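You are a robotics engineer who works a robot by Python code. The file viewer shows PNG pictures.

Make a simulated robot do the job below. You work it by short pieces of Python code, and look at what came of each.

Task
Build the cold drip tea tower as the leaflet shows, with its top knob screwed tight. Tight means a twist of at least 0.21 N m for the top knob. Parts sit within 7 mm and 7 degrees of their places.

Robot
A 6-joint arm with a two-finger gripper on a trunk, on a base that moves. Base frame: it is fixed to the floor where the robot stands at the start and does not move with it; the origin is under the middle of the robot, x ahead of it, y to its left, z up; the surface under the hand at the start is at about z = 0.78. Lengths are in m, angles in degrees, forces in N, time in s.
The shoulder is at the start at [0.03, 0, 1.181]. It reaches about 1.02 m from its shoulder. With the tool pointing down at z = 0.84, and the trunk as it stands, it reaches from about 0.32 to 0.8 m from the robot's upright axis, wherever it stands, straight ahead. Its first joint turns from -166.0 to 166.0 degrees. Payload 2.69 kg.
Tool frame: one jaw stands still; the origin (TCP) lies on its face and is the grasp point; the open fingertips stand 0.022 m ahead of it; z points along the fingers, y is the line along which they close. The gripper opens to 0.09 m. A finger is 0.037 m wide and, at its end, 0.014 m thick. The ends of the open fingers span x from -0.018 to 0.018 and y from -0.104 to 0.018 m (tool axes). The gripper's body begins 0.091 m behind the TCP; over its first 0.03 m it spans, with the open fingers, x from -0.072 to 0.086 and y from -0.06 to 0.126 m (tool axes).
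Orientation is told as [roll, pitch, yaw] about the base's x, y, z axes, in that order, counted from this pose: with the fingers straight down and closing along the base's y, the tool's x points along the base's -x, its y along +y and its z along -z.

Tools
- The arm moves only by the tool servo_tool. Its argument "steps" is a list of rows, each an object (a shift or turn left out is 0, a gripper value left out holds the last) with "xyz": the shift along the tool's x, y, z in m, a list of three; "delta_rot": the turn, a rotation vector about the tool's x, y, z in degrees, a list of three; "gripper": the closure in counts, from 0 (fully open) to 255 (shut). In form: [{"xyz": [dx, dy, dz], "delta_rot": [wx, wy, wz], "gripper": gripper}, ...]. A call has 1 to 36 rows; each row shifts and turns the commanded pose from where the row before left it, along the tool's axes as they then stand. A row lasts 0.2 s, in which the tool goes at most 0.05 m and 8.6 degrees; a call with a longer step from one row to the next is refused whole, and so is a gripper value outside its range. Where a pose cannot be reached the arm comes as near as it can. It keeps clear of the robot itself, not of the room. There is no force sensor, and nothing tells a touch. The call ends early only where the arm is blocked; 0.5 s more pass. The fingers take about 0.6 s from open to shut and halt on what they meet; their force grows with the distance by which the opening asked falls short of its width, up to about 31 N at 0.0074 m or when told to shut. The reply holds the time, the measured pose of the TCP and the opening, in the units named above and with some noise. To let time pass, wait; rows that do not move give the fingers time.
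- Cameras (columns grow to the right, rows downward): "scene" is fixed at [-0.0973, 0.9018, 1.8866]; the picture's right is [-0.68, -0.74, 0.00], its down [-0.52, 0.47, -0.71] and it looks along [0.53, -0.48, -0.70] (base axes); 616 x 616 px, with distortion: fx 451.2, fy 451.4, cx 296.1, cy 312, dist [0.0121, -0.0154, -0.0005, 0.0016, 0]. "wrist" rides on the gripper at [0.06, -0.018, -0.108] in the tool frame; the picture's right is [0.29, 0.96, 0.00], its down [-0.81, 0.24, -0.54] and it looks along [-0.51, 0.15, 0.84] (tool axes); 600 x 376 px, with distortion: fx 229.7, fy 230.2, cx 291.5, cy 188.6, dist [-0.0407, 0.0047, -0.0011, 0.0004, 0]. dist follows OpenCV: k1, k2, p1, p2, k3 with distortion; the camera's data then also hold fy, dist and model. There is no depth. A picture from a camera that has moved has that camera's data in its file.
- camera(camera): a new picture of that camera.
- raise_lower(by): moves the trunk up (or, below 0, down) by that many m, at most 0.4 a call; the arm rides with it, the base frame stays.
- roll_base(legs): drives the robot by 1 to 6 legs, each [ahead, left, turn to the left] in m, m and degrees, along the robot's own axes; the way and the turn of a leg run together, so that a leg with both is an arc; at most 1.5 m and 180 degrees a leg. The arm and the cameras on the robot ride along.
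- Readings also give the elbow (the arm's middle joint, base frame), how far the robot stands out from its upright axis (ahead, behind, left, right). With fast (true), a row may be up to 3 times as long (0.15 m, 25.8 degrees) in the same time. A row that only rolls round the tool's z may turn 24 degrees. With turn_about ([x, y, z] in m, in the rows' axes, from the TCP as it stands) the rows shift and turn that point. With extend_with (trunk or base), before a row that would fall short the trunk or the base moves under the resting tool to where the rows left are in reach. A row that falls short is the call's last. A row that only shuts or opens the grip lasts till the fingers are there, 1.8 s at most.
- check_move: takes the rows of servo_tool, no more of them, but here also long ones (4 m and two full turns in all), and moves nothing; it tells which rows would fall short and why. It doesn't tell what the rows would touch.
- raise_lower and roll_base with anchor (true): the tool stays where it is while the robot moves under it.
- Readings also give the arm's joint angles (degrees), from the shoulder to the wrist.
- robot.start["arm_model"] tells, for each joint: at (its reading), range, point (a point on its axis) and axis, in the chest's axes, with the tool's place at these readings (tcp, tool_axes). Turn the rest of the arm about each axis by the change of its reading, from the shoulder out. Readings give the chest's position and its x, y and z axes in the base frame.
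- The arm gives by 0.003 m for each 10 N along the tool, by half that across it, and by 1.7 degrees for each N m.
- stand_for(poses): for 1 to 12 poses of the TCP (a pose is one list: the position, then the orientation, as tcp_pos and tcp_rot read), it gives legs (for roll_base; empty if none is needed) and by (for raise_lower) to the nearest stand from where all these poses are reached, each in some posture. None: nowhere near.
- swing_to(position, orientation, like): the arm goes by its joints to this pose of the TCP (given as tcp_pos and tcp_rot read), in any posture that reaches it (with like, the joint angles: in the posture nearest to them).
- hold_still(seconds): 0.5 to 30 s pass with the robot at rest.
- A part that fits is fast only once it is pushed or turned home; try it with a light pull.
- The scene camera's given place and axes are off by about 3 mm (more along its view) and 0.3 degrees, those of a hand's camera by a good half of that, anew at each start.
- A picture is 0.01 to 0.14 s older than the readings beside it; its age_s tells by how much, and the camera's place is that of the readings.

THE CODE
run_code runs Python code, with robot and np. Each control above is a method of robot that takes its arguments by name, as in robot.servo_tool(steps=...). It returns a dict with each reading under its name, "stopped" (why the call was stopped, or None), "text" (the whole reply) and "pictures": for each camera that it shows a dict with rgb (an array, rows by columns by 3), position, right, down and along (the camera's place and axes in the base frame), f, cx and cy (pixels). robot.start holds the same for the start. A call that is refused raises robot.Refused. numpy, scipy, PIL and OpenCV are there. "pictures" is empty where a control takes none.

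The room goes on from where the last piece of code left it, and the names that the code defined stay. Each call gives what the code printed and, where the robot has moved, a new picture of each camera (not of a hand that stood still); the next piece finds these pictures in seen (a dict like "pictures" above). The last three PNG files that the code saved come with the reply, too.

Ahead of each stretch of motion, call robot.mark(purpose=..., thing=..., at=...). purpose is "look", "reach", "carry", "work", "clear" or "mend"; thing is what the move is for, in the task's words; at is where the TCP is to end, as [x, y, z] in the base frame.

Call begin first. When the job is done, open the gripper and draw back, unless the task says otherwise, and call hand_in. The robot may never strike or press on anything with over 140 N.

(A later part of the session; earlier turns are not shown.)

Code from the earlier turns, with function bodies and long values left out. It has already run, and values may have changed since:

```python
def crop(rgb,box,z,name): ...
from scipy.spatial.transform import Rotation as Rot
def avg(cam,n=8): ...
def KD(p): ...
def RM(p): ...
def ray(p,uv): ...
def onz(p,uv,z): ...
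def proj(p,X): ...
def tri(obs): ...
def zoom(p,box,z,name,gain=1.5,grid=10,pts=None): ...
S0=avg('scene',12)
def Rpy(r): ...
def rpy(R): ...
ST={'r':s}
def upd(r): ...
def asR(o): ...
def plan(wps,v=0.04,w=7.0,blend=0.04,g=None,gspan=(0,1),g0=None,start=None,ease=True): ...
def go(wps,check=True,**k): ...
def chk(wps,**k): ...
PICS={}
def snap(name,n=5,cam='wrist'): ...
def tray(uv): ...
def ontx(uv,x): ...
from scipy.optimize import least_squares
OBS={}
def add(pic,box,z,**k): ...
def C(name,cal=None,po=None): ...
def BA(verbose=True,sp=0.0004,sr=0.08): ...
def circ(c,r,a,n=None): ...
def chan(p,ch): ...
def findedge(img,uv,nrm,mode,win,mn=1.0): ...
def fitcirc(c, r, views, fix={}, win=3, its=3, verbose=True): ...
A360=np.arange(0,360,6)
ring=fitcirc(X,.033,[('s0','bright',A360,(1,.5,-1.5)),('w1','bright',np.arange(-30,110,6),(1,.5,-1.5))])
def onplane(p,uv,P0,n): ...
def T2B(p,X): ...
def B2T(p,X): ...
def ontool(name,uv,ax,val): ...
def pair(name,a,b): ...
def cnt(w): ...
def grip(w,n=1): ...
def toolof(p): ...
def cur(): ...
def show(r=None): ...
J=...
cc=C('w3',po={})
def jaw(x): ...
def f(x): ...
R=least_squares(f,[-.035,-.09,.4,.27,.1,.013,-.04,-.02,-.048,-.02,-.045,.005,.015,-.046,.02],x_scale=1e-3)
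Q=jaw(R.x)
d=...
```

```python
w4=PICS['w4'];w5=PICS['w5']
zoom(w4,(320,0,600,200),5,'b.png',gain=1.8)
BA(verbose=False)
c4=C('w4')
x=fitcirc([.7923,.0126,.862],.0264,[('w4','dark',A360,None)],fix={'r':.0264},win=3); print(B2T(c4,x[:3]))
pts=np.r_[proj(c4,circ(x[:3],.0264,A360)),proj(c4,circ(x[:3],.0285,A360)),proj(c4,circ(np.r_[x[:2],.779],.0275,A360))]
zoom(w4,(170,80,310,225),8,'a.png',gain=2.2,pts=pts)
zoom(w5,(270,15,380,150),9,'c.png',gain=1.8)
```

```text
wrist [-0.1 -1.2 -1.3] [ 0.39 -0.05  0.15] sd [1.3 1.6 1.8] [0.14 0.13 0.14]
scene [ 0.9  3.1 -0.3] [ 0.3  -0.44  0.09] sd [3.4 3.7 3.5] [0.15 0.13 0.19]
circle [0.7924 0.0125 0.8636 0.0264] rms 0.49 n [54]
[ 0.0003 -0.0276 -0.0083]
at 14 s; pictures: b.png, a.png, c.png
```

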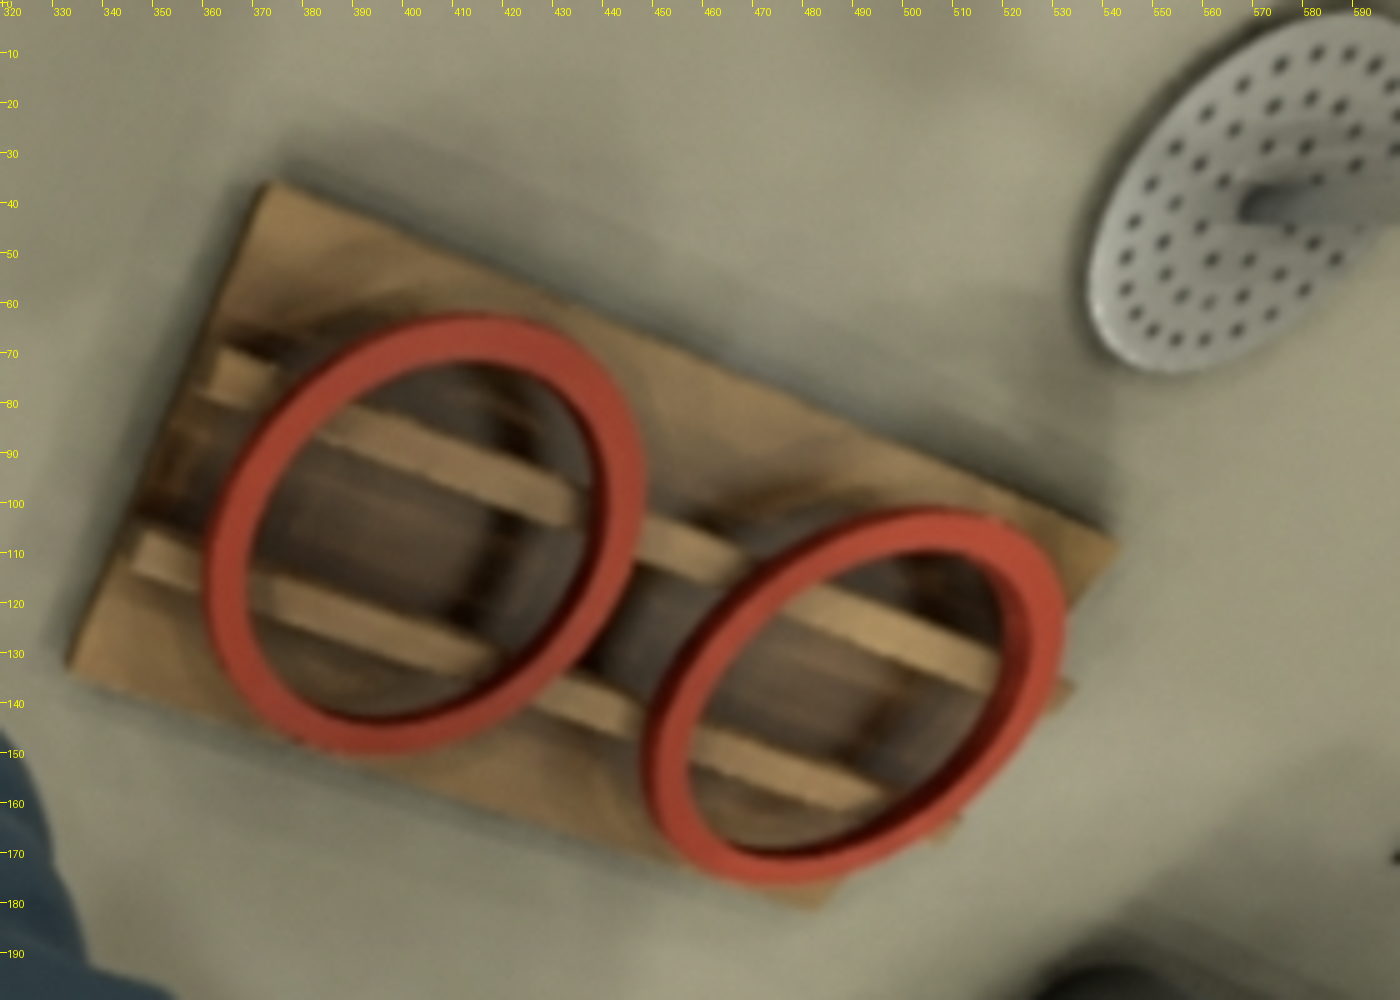

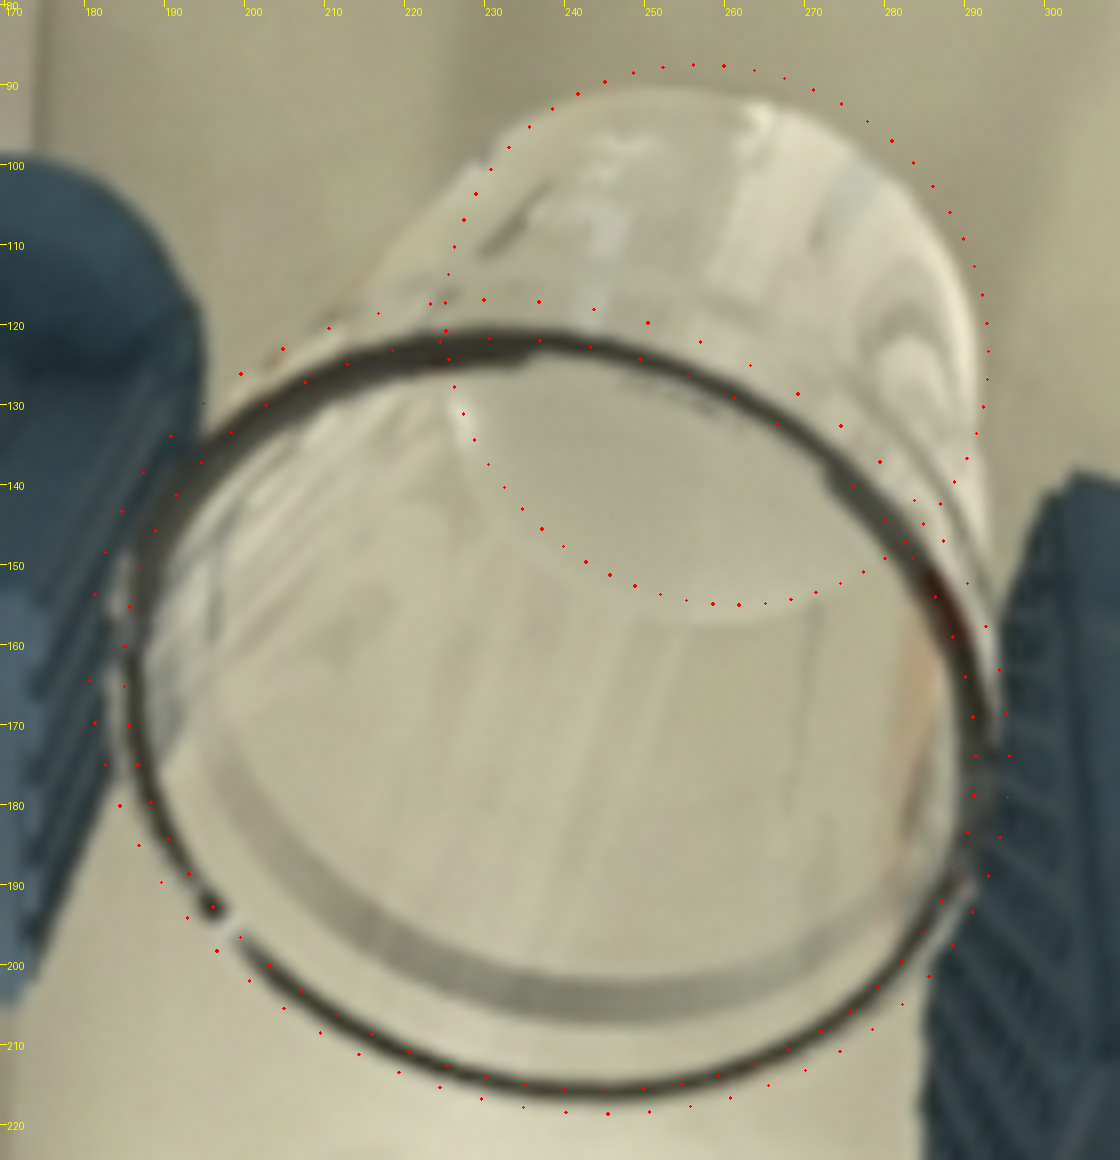

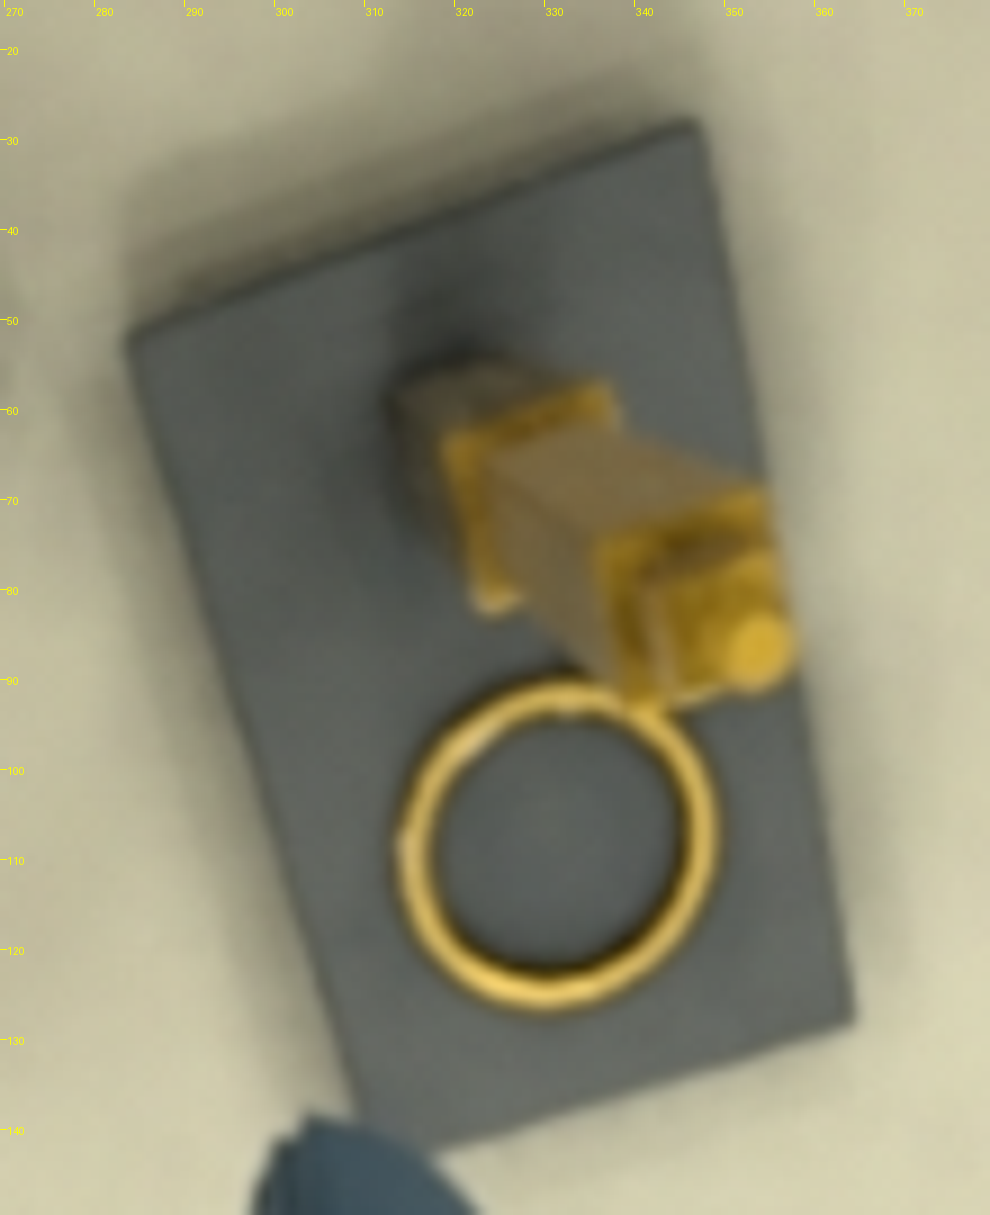

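```python
add('w4',(320,0),5,pB=(1121,545),pD=(68,668),pA=(268,181),pC=(822,911),ring1=(425,537),ring2=(853,697),disc=(1250,205))
add('w3',(0,0),2.4,pA=(852,81),pC=(1096,380))
add('w2',(200,20),5.5,pA=(605,207))
add('w5',(270,15),9,bA=(700,124),bB=(856,1022),bD=(130,346),ptop=(760,651))
add('w5',(0,0),2.4,white=(592,142))
add('w1',(215,90),4.3,bD=(1153,527))
add('s0',(240,335),7,ptop=(444,121))
for n in('ring1','ring2'): OBS.pop(n,None)
BA(sp=0.0008,sr=0.1)
ring=fitcirc(ring[:3],ring[3],[('s0','bright',A360,(1,.5,-1.5)),('w5','bright',A360,(1,.5,-1.5))])
```

```text
wrist [ 1.1 -1.  -1.3] [ 0.43 -0.04 -0.  ] sd [1.1 1.5 1.9] [0.15 0.13 0.1 ]
scene [0.9 1.8 1.5] [ 0.26 -0.46 -0.1 ] sd [3.  3.4 3.1] [0.14 0.12 0.16]
disc [ 0.6022 -0.1112  0.7835] {'w2': [-0.2, 0.0], 'w1': [-0.1, -0.3], 's0': [0.1, 0.1], 'w3': [-0.6, 0.3], 'w4': [0.5, -0.1]}
pB [ 0.5853 -0.0697  0.7863] {'w2': [0.3, 1.0], 'w1': [0.1, 0.1], 's0': [-0.3, -0.3], 'w3': [0.4, 0.2], 'w4': [-0.4, -0.7]}
pC [ 0.5831 -0.0003  0.786 ] {'w2': [0.2, -0.9], 'w1': [0.5, 0.2], 's0': [0.3, -0.3], 'w4': [-0.4, 0.3], 'w3': [0.2, -0.1]}
pD [ 0.7338 -0.0011  0.7866] {'w2': [-0.4, -0.0], 's0': [0.2, 0.1], 'w3': [0.0, 0.5], 'w4': [0.2, -0.4]}
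pknob [ 0.6028 -0.1107  0.8669] {'w2': [0.1, -0.0], 's0': [-0.2, 0.1]}
sq1 [0.3236 0.0614 0.7985] {'w2': [0.0, 0.2], 's0': [0.1, -0.1], 'w0': [-0.1, -0.1], 'w3': [-0.1, 0.0]}
hole1 [0.3362 0.1452 0.7971] {'w2': [0.2, 0.2], 's0': [0.0, -0.2], 'w0': [0.1, 0.1], 'w3': [-0.1, -0.2]}
hold [0.4197 0.2566 0.8381] {'w2': [-0.1, -0.1], 'w1': [-0.0, 0.4], 's0': [-0.1, 0.2], 'w0': [-0.3, -0.3], 'w3': [0.2, 0.3]}
nknob [0.4201 0.2546 0.9224] {'w2': [-0.2, -0.1], 'w1': [0.2, 0.1], 's0': [0.3, 0.0], 'w0': [-0.1, 0.1]}
lid [ 0.78   -0.155   0.8013] {'w1': [-0.1, 0.1], 's0': [0.1, 0.1]}
white [0.5019 0.3683 0.8997] {'w1': [0.1, 0.0], 's0': [0.1, 0.2], 'w0': [-0.2, 0.3], 'w5': [0.1, -0.0]}
bA [0.3334 0.3804 0.806 ] {'w1': [0.0, 0.1], 's0': [-0.2, 0.2], 'w5': [-0.0, -0.2]}
bB [0.3325 0.5688 0.8022] {'w1': [-0.1, -0.1], 's0': [-0.3, -0.2], 'w5': [0.3, -0.1]}
bC [0.4493 0.5671 0.8047] {'w1': [-0.0, 0.0], 's0': [0.0, 0.0]}
tbTL [ 0.4363 -0.0457  1.0448] {'w1': [-0.5, -0.5], 's0': [-0.4, 0.1], 'w0': [0.6, 0.3]}
sq2 [ 0.3906 -0.6362  0.8263] {'s0': [0.1, 0.0], 'w0': [-0.0, 0.0]}
pA [ 0.733  -0.0693  0.783 ] {'w4': [-0.1, 0.6], 'w3': [0.1, -0.8], 'w2': [-0.1, -0.1]}
bD [0.4508 0.3816 0.8026] {'w5': [-0.1, 0.1], 'w1': [0.1, -0.1]}
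ptop [0.3913 0.4185 1.072 ] {'w5': [-0.0, 0.0], 's0': [0.2, 0.0]}
w0 [0.1 0.6 1. ] [ 0.   -0.05 -0.04]
w1 [ 0.  -0.5 -0.5] [ 0.04 -0.02  0.03]
w2 [0.2 0.2 0.1] [-0.    0.01 -0.04]
w3 [-0.5  0.1  0.4] [ 0.04  0.   -0.02]
w4 [ 0.6 -0.2 -0.9] [-0.02 -0.04  0.04]
w5 [-0.3 -0.   0.1] [-0.01  0.04  0.02]
circle [0.3924 0.5033 0.8145 0.0319] rms 0.18 n [60, 60]
at 14 s; pictures: none, as the robot has not moved
```

```python
robot.mark(purpose='mend',thing='carafe',at=[0.763,0.0125,0.843])
wp=[([0.56,0.22,1.15],[0,0,70]),([0.72,0.02,1.08],[0,0,88]),([0.76,0.0125,0.98],[0,0,90]),([0.762,0.0125,0.90],[0,0,90])]
chk(wp)
go(wp,g=cnt(0.071),v=0.045)
p=snap('w6')
car=fitcirc([.7924,.0125,.863],.0264,[('w6','dark',A360,None)],fix={'r':.0262},win=5); print(B2T(C('w6'),car[:3]))
zoom(p,(120,60,360,280),5,'a.png',gain=2.2,pts=proj(C('w6'),circ(car[:3],car[3],A360)))
```

```text
19 every row is in reach
t 18.2 pos [0.7611 0.0145 0.9002] rot [ 0.28 -0.11 90.07] | read [0.761, 0.0129, 0.9005] [0.2, 0.1, 90.1] w 0.0709 q [-1.1, 66.8, 0.0, 55.0, -0.1, 58.3, -88.9] stop None
circle [0.7936 0.0125 0.8627 0.0262] rms 0.26 n [60]
[ 0.0021 -0.0326  0.0374]
at 18 s; pictures: scene, wrist, a.png
```

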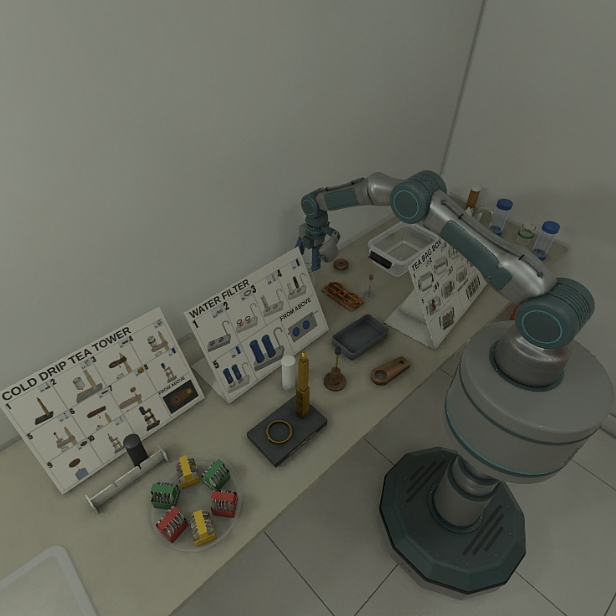

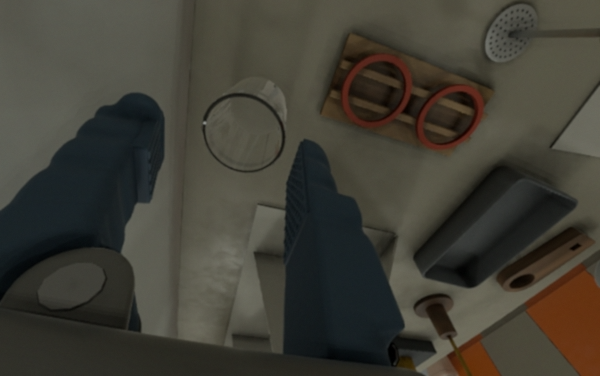

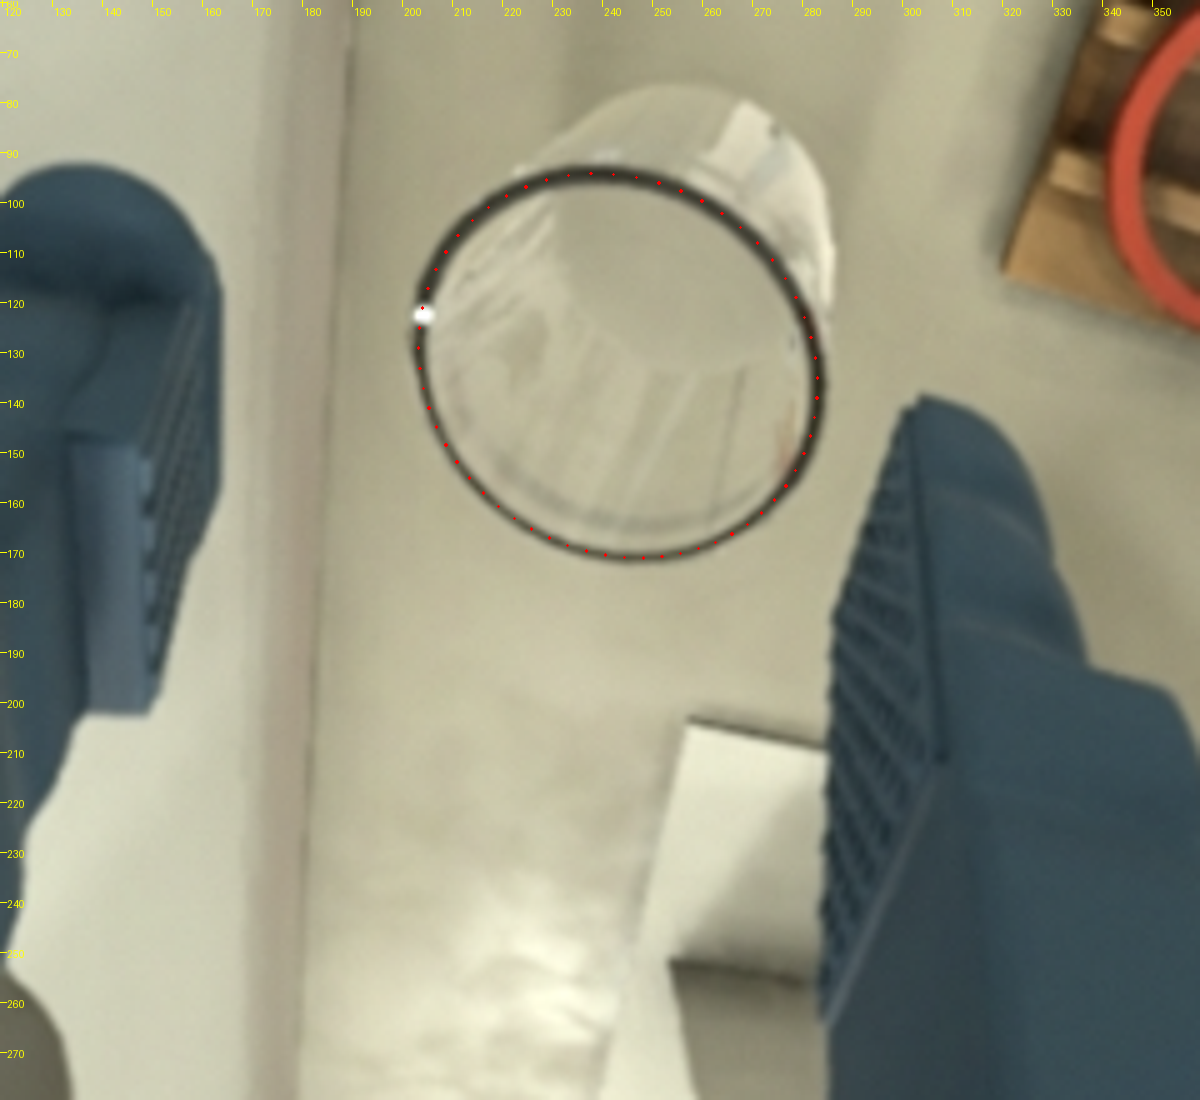

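```python
def cur():
    p,R=toolof(robot.camera(camera='wrist')['pictures']['wrist']); r=ST['r']
    if np.linalg.norm(p-r['tcp_pos'])<.005:
        p=(p+np.array(r['tcp_pos']))/2; R=Rot.from_matrix([R,Rpy(r['tcp_rot'])]).mean().as_matrix()
    return p,R
_snap=snap
def snap(name,n=5,cam='wrist'):
    p=_snap(name,n,cam)
    if cam=='wrist':
        p['tp'],p['tR']=toolof(p); p['best']=cur()
    return p
go([([0.7652,0.0125,0.842],[0,0,90])],v=0.025)
snap('w7',2)
grip(0)
snap('w8',1)
upd(robot.servo_tool(steps=[{},{}])); show()
snap('w9',3)
for n in('w7','w8','w9'):
    x=fitcirc([.7936,.0125,.8627],.0262,[(n,'dark',A360,None)],fix={'r':.0262},win=6); print(B2T(C(n),x[:3]))
zoom(PICS['w9'],(120,60,360,280),5,'a.png',gain=2.2)
```

```text
t 19.5 pos [0.7663 0.0119 0.8411] rot [-0.3  -0.03 89.97] | read [0.7666, 0.0121, 0.8402] [-0.3, 0.0, 89.9] w 0.0709 q [-0.9, 73.0, 0.0, 51.3, 0.0, 55.1, -89.0] stop None
t 20.7 pos [0.7679 0.0108 0.8427] rot [ 0.13 -0.01 89.97] | read [0.769, 0.0112, 0.843] [0.2, 0.0, 90.0] w 0.0587 q [-0.9, 73.4, 0.0, 50.4, 0.0, 55.9, -89.1] stop None
t 21.2 pos [0.768  0.0108 0.8428] rot [ 0.08 -0.01 89.97] | read [0.7691, 0.0112, 0.8431] [0.1, 0.0, 90.0] w 0.0587 q [-0.9, 73.4, 0.0, 50.4, 0.0, 55.9, -89.1] stop None
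circle [0.7935 0.0101 0.8629 0.0262] rms 0.81 n [60]
[ 0.0015 -0.0277 -0.0207]
circle [0.7928 0.0102 0.8623 0.0262] rms 0.82 n [54]
[ 0.0002 -0.0261 -0.0199]
circle [0.7929 0.0098 0.8628 0.0262] rms 0.82 n [56]
[ 0.0006 -0.026  -0.0203]
at 21 s; pictures: scene, wrist, a.png
```

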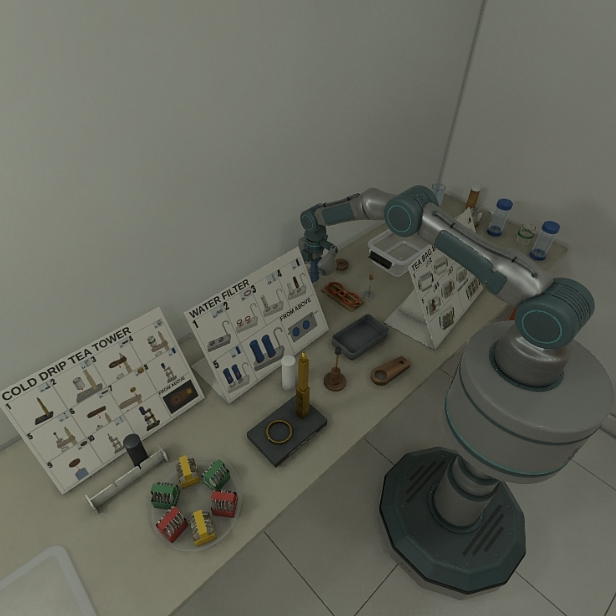

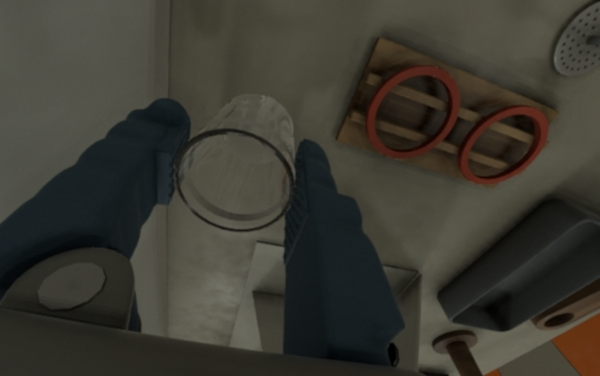

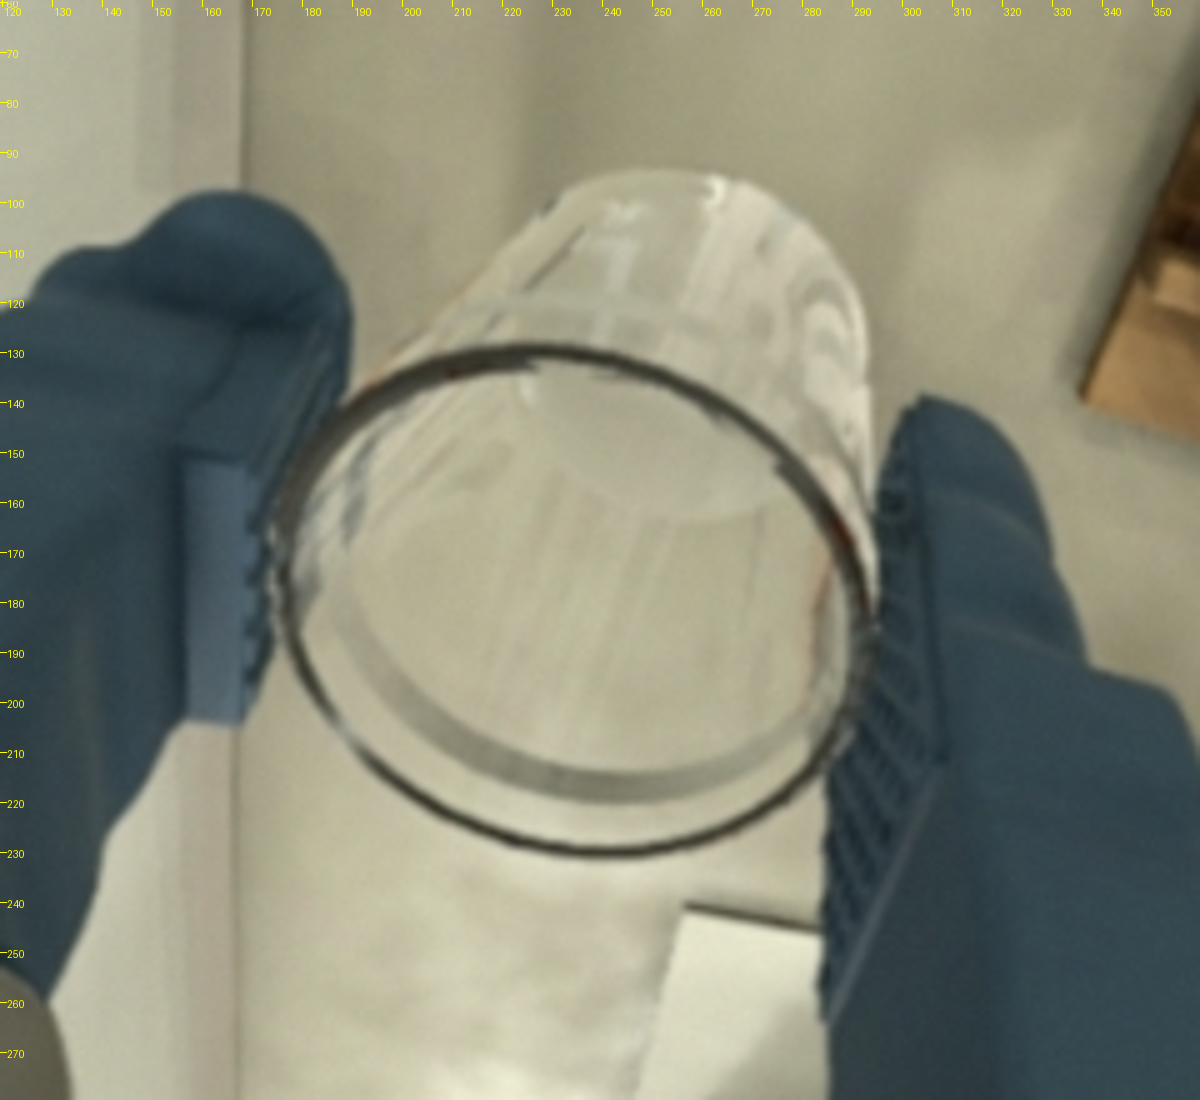

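```python
robot.mark(purpose='carry',thing='carafe',at=[0.372,0.522,0.866])
go([([0.766,0.011,0.875],[0,0,90])],v=0.012)
snap('w10',3)
x=fitcirc(T2B(C('w10'),[0,-.026,-.02]),.0262,[('w10','dark',A360,None)],fix={'r':.0262},win=6); print(B2T(C('w10'),x[:3]))
```

```text
t 22.6 pos [0.7649 0.0115 0.8753] rot [ 0.07 -0.03 89.98] | read [0.7651, 0.0111, 0.8751] [0.1, 0.0, 90.0] w 0.0587 q [-0.9, 69.7, 0.0, 52.9, 0.0, 57.1, -89.1] stop None
circle [0.7909 0.0106 0.8963 0.0262] rms 1.02 n [60]
[ 0.0013 -0.0261 -0.0209]
at 23 s; pictures: scene, wrist
```

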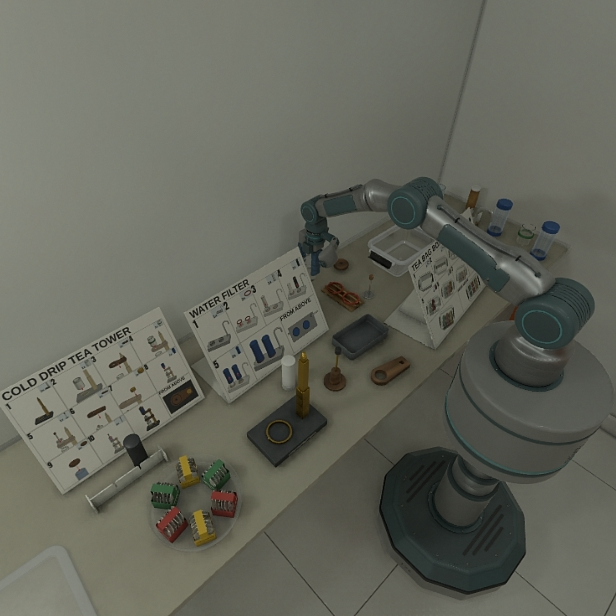

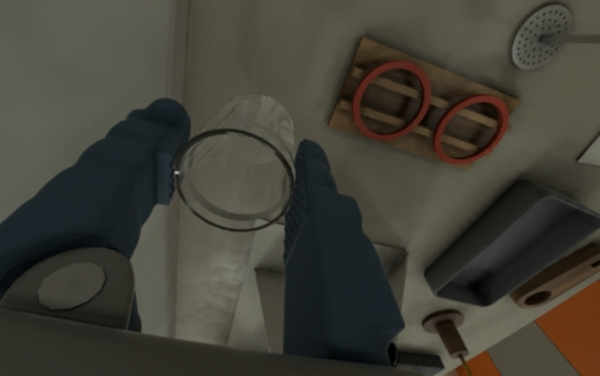

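```python
def tcpfor(X,off,o): return np.array(X)-asR(o)@np.array(off)
offc=np.array([.001,-.026,.0615])
hov=tcpfor([.392,.5033,.838],offc,[0,0,45]); print(hov)
wp=[([0.76,0.011,0.94],[0,0,90]),([0.70,0.02,1.06],[0,0,88]),([0.55,0.24,1.13],[0,0,68]),([0.47,0.50,1.12],[0,0,50]),([hov[0],hov[1]+.005,1.05],[0,0,45]),(hov,[0,0,45])]
chk(wp)
go(wp,v=0.042)
p=snap('w11'); snap('s11',6,'scene')
x=fitcirc(T2B(C('w11'),[0,-.026,-.02]),.0262,[('w11','dark',A360,None)],fix={'r':.0262},win=6); print(B2T(C('w11'),x[:3]))
zoom(p,(100,0,400,260),4.5,'a.png',gain=1.8,pts=proj(C('w11'),circ(ring[:3],ring[3],A360)))
zoom(PICS['s11'],(210,320,350,470),7,'b.png',gain=1.7)
```

```text
[0.3743 0.5224 0.8995]
28 every row is in reach
t 28.8 pos [0.3739 0.5244 0.8923] rot [-0.39 -0.06 45.11] | read [0.3734, 0.5244, 0.8918] [-0.4, 0.0, 45.1] w 0.0587 q [-56.9, 53.3, 0.0, 86.1, -0.6, 40.4, 12.3] stop None
circle [0.392  0.505  0.914  0.0262] rms 1.01 n [58]
[ 0.0013 -0.0263 -0.021 ]
at 29 s; pictures: scene, wrist, a.png, b.png
```

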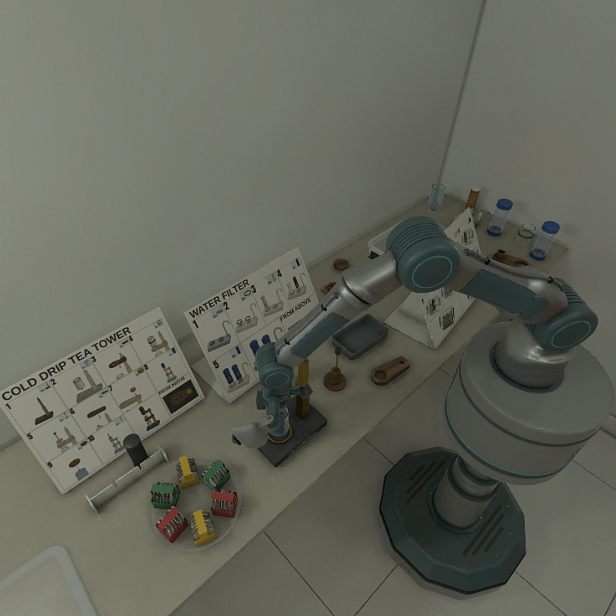

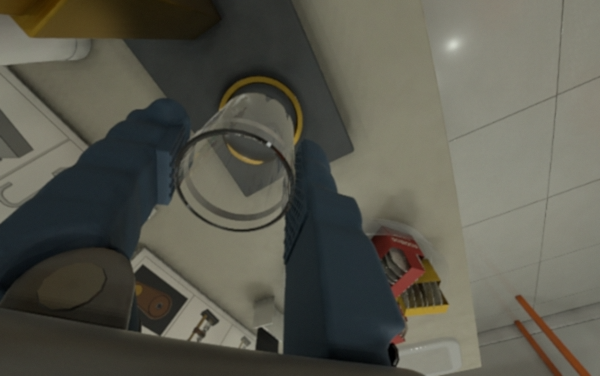

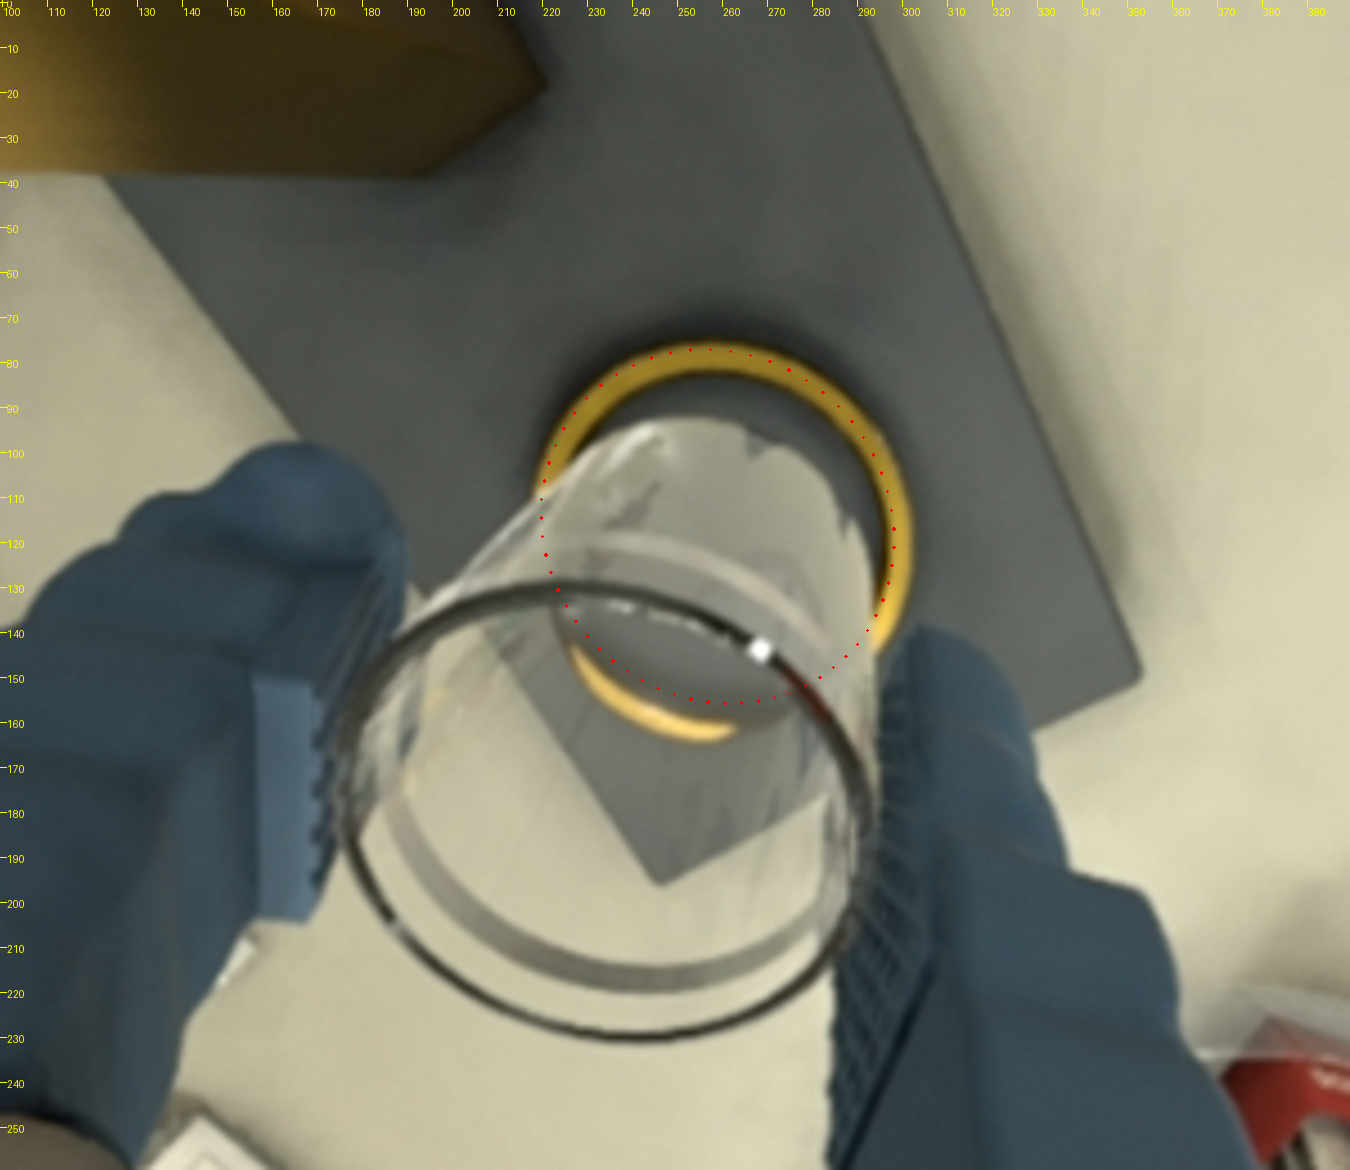

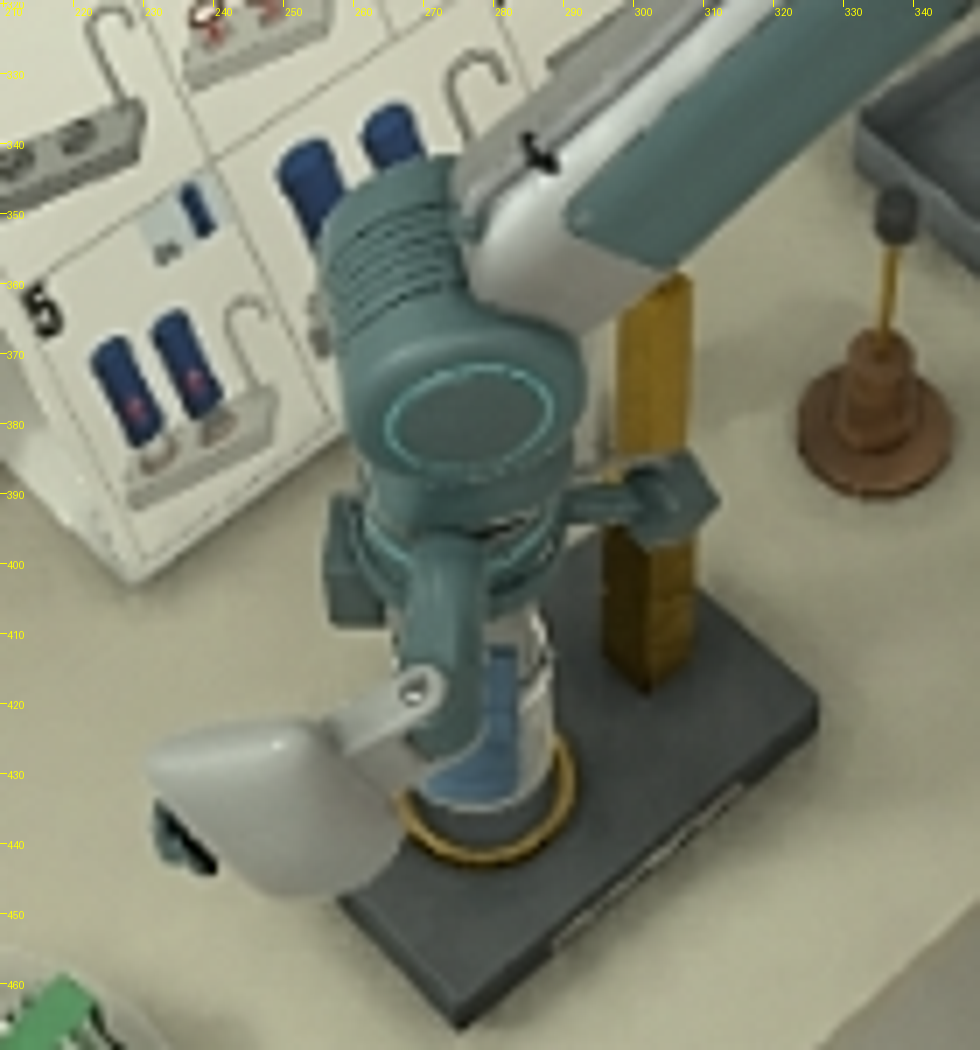

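```python
add('w11',(100,0),4.5,bB=(1145,681))
BA(verbose=['bA','bB','bC','bD','ptop'],sp=0.0009,sr=0.12)
Y=(1,.5,-1.5)
c11=C('w11'); uv=proj(c11,circ(ring[:3],ring[3],A360))
vis=[a for a,(u,v) in zip(A360,uv) if (v<105 or (u>285 and v<135))]
print(vis)
ring=fitcirc(ring[:3],ring[3],[('s0','bright',A360,Y),('w5','bright',A360,Y),('w11','bright',vis,Y)])
ro=fitcirc(ring[:3],.034,[('w11','down',vis,Y)],fix={'z':ring[2]}); ri=fitcirc(ring[:3],.0295,[('w11','up',vis,Y)],fix={'z':ring[2]})
print('ring in tool',B2T(c11,ring[:3]),B2T(c11,ro[:3]),B2T(c11,ri[:3]))
# carafe bottom outline
uvb=proj(c11,circ(T2B(c11,[.001,-.026,.0615]),.027,A360))
zoom(PICS['w11'],(200,60,320,180),9,'a.png',gain=1.8,pts=np.r_[uvb,proj(c11,circ(ri[:3],ri[3],A360)),proj(c11,circ(ro[:3],ro[3],A360))])
print(onz(c11,[(221.3,18.5),(194.5,38.7)],.803))
```

```text
wrist [ 0.5 -1.5 -1.4] [ 0.49 -0.05 -0.03] sd [1.  1.5 1.9] [0.14 0.12 0.1 ]
scene [0.7 1.5 0.9] [ 0.26 -0.45 -0.17] sd [3.  3.4 3.1] [0.14 0.12 0.14]
bA [0.3339 0.381  0.8064] {'w1': [-0.0, 0.2], 's0': [-0.2, 0.2], 'w5': [0.0, -0.2]}
bB [0.3331 0.5698 0.8031] {'w1': [-0.1, -0.0], 's0': [-0.4, -0.2], 'w5': [0.3, 0.2], 'w11': [-0.0, -0.2]}
bC [0.4499 0.5677 0.8055] {'w1': [-0.0, 0.0], 's0': [0.0, 0.0]}
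bD [0.4512 0.3821 0.803 ] {'w5': [-0.2, 0.1], 'w1': [0.1, -0.2]}
ptop [0.3918 0.4186 1.0722] {'w5': [-0.0, 0.1], 's0': [0.2, 0.0]}
w0 [0.  0.7 1.1] [ 0.01 -0.06 -0.04]
w1 [ 0.  -0.5 -0.5] [ 0.08 -0.02  0.03]
w11 [-0.2 -0.5 -0.3] [-0.02  0.    0.01]
w2 [0.3 0.1 0.1] [-0.01  0.01 -0.04]
w3 [-0.5  0.1  0.4] [ 0.06 -0.02 -0.03]
w4 [ 0.5 -0.1 -1. ] [-0.02 -0.05  0.05]
w5 [-0.2  0.3  0.2] [0.03 0.04 0.02]
[np.int64(132), np.int64(138), np.int64(144), np.int64(150), np.int64(156), np.int64(162), np.int64(168), np.int64(174), np.int64(180), np.int64(186), np.int64(192), np.int64(198), np.int64(204), np.int64(210), np.int64(216), np.int64(222), np.int64(228), np.int64(234), np.int64(240), np.int64(246), np.int64(252), np.int64(258), np.int64(264), np.int64(270), np.int64(276), np.int64(282), np.int64(288), np.int64(294), np.int64(300), np.int64(306)]
circle [0.3925 0.5037 0.815  0.0321] rms 0.26 n [60, 60, 30]
circle [0.3921 0.5037 0.815  0.034 ] rms 0.10 n [30]
circle [0.3921 0.5037 0.815  0.0298] rms 0.26 n [30]
ring in tool [ 0.0021 -0.0269  0.078 ] [ 0.0024 -0.0266  0.078 ] [ 0.0024 -0.0267  0.078 ]
[[0.3805 0.4305 0.803 ]
 [0.4053 0.4308 0.803 ]]
at 29 s; pictures: a.png
```

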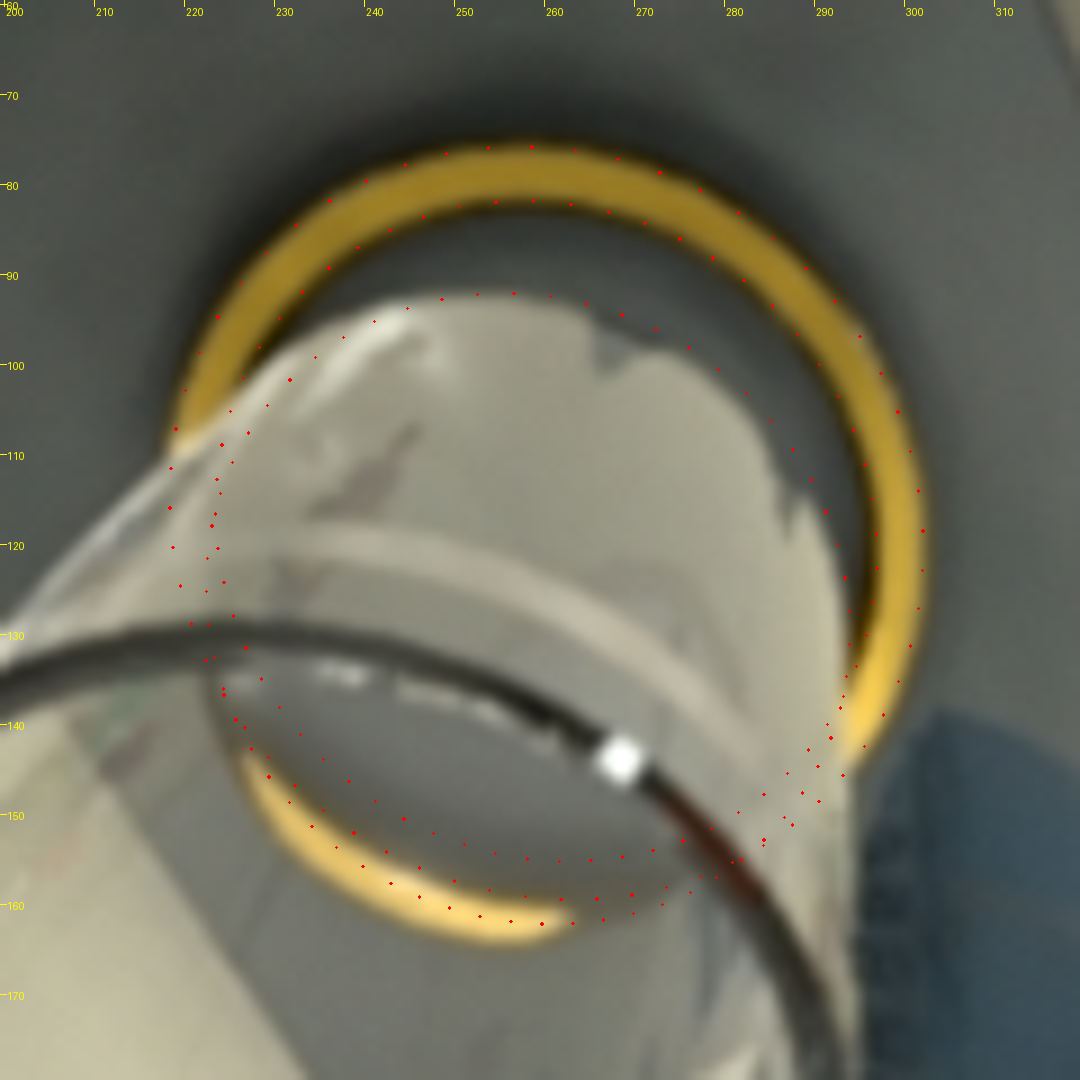

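```python
CM={'p':np.zeros(3),'R':np.eye(3),'log':[]}
def send(rows,**k):
    r=upd(robot.servo_tool(steps=rows,**k))
    for row in rows:
        CM['p']=CM['p']+CM['R']@np.array(row.get('xyz',[0,0,0])); CM['R']=CM['R']@Rot.from_rotvec(row.get('delta_rot',[0,0,0]),degrees=True).as_matrix()
    CM['log'].append((CM['p'].copy(),CM['R'].copy(),*cur(),r['stopped'])); return r
def go(wps,**k):
    rows,poses=plan(wps,**k)
    for i in range(0,len(rows),36):
        r=send(rows[i:i+36])
        if r['stopped']: print(r['text']); break
    show(r); return r
def grip(w,n=1):
    r=send([{'gripper':cnt(w)}]*n); show(r); return r
CM['log'].append((CM['p'].copy(),CM['R'].copy(),*cur(),None))
p,R=cur()
t=p+R@np.array([.0015,0,0])
go([(t+[0,0,-.008],[0,0,45]),(t+[0,0,-.028],[0,0,45])],v=0.01,blend=.003)
snap('w12',3)
c=C('w12'); print(B2T(c,ring[:3]))
x=fitcirc(T2B(c,[0,-.026,-.02]),.0262,[('w12','dark',A360,None)],fix={'r':.0262},win=6); print(B2T(c,x[:3]))
zoom(PICS['w12'],(160,50,340,240),6,'a.png',gain=1.8)
```

```text
t 30.2 pos [0.373  0.521  0.8683] rot [ 0.12 -0.03 45.18] | read [0.3724, 0.5211, 0.8678] [0.1, 0.0, 45.2] w 0.0587 q [-56.6, 55.6, 0.0, 86.0, 0.2, 38.2, 11.4] stop None
[-0.001  -0.0257  0.0537]
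circle [0.3915 0.5009 0.8897 0.0262] rms 0.92 n [57]
[ 0.0016 -0.0268 -0.021 ]
at 30 s; pictures: scene, wrist, a.png
```

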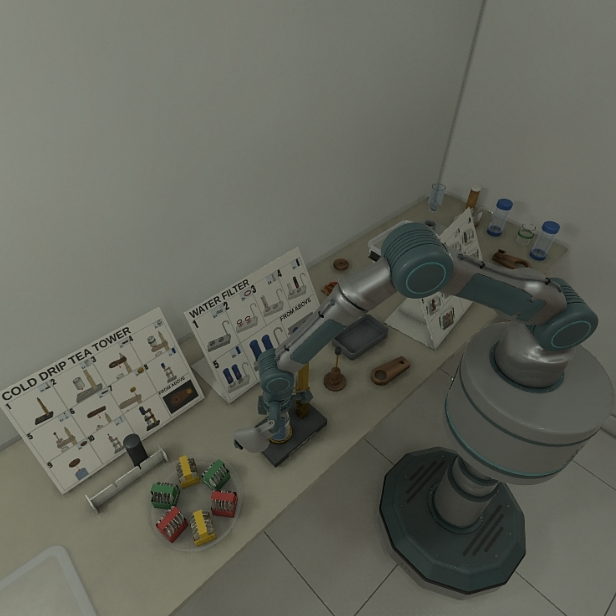

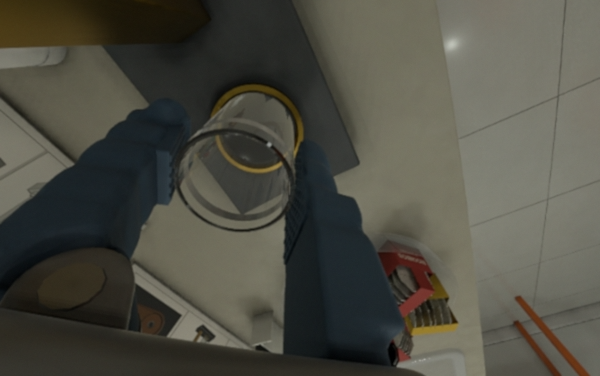

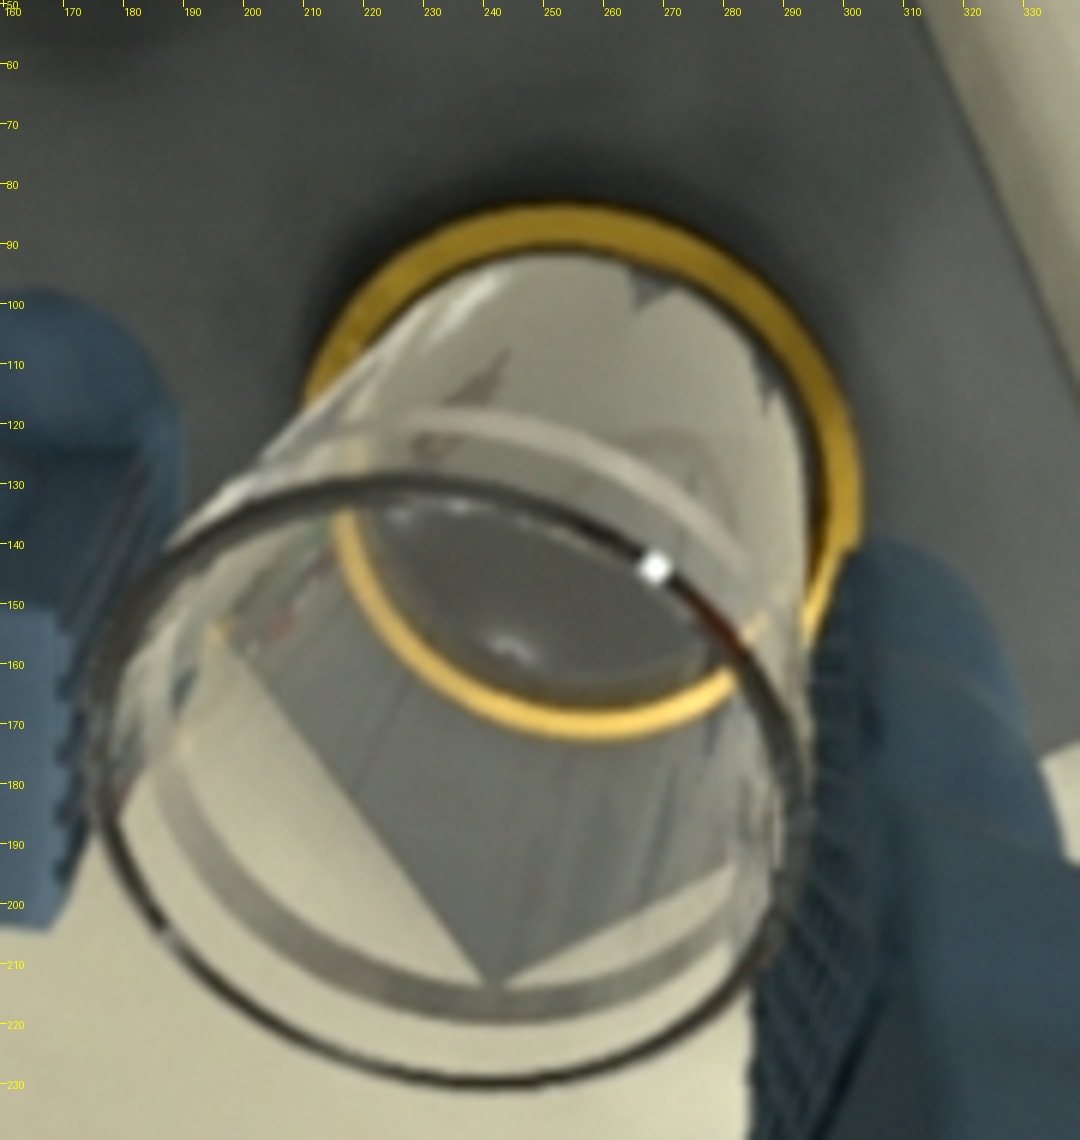

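```python
send([{'xyz':[0,0,.002]}]); show()
robot.mark(purpose='clear',thing='carafe',at=[0.385,0.53,1.12])
grip(0.070)
p,R=cur()
go([(p+R@[0,.003,-.05],[0,0,45]),([0.385,0.535,1.04],[0,0,42]),([0.40,0.53,1.12],[0,0,38])])
snap('w13',10); snap('s13',8,'scene')
zoom(PICS['w13'],(0,0,600,376),2.4,'a.png',grid=50)
zoom(PICS['s13'],(230,340,350,470),7,'b.png',gain=1.7)
```

```text
t 30.5 pos [0.3731 0.5211 0.8683] rot [-0.02 -0.01 45.06] | read [0.3725, 0.5212, 0.8678] [-0.1, 0.0, 45.0] w 0.0587 q [-56.6, 55.7, 0.0, 85.9, 0.1, 38.3, 11.5] stop None
t 31.3 pos [0.3732 0.5216 0.865 ] rot [ 0.06 -0.28 45.01] | read [0.3733, 0.5219, 0.8653] [0.0, -0.2, 45.1] w 0.0697 q [-56.7, 55.8, 0.0, 86.2, -0.1, 37.4, 11.7] stop None
t 33.6 pos [0.4009 0.5308 1.1197] rot [ 0.2   0.11 37.9 ] | read [0.4003, 0.5316, 1.1199] [0.2, 0.2, 37.9] w 0.0697 q [-55.0, 38.6, 0.0, 74.9, 0.2, 66.4, 17.0] stop None
at 34 s; pictures: scene, wrist, a.png, b.png
```

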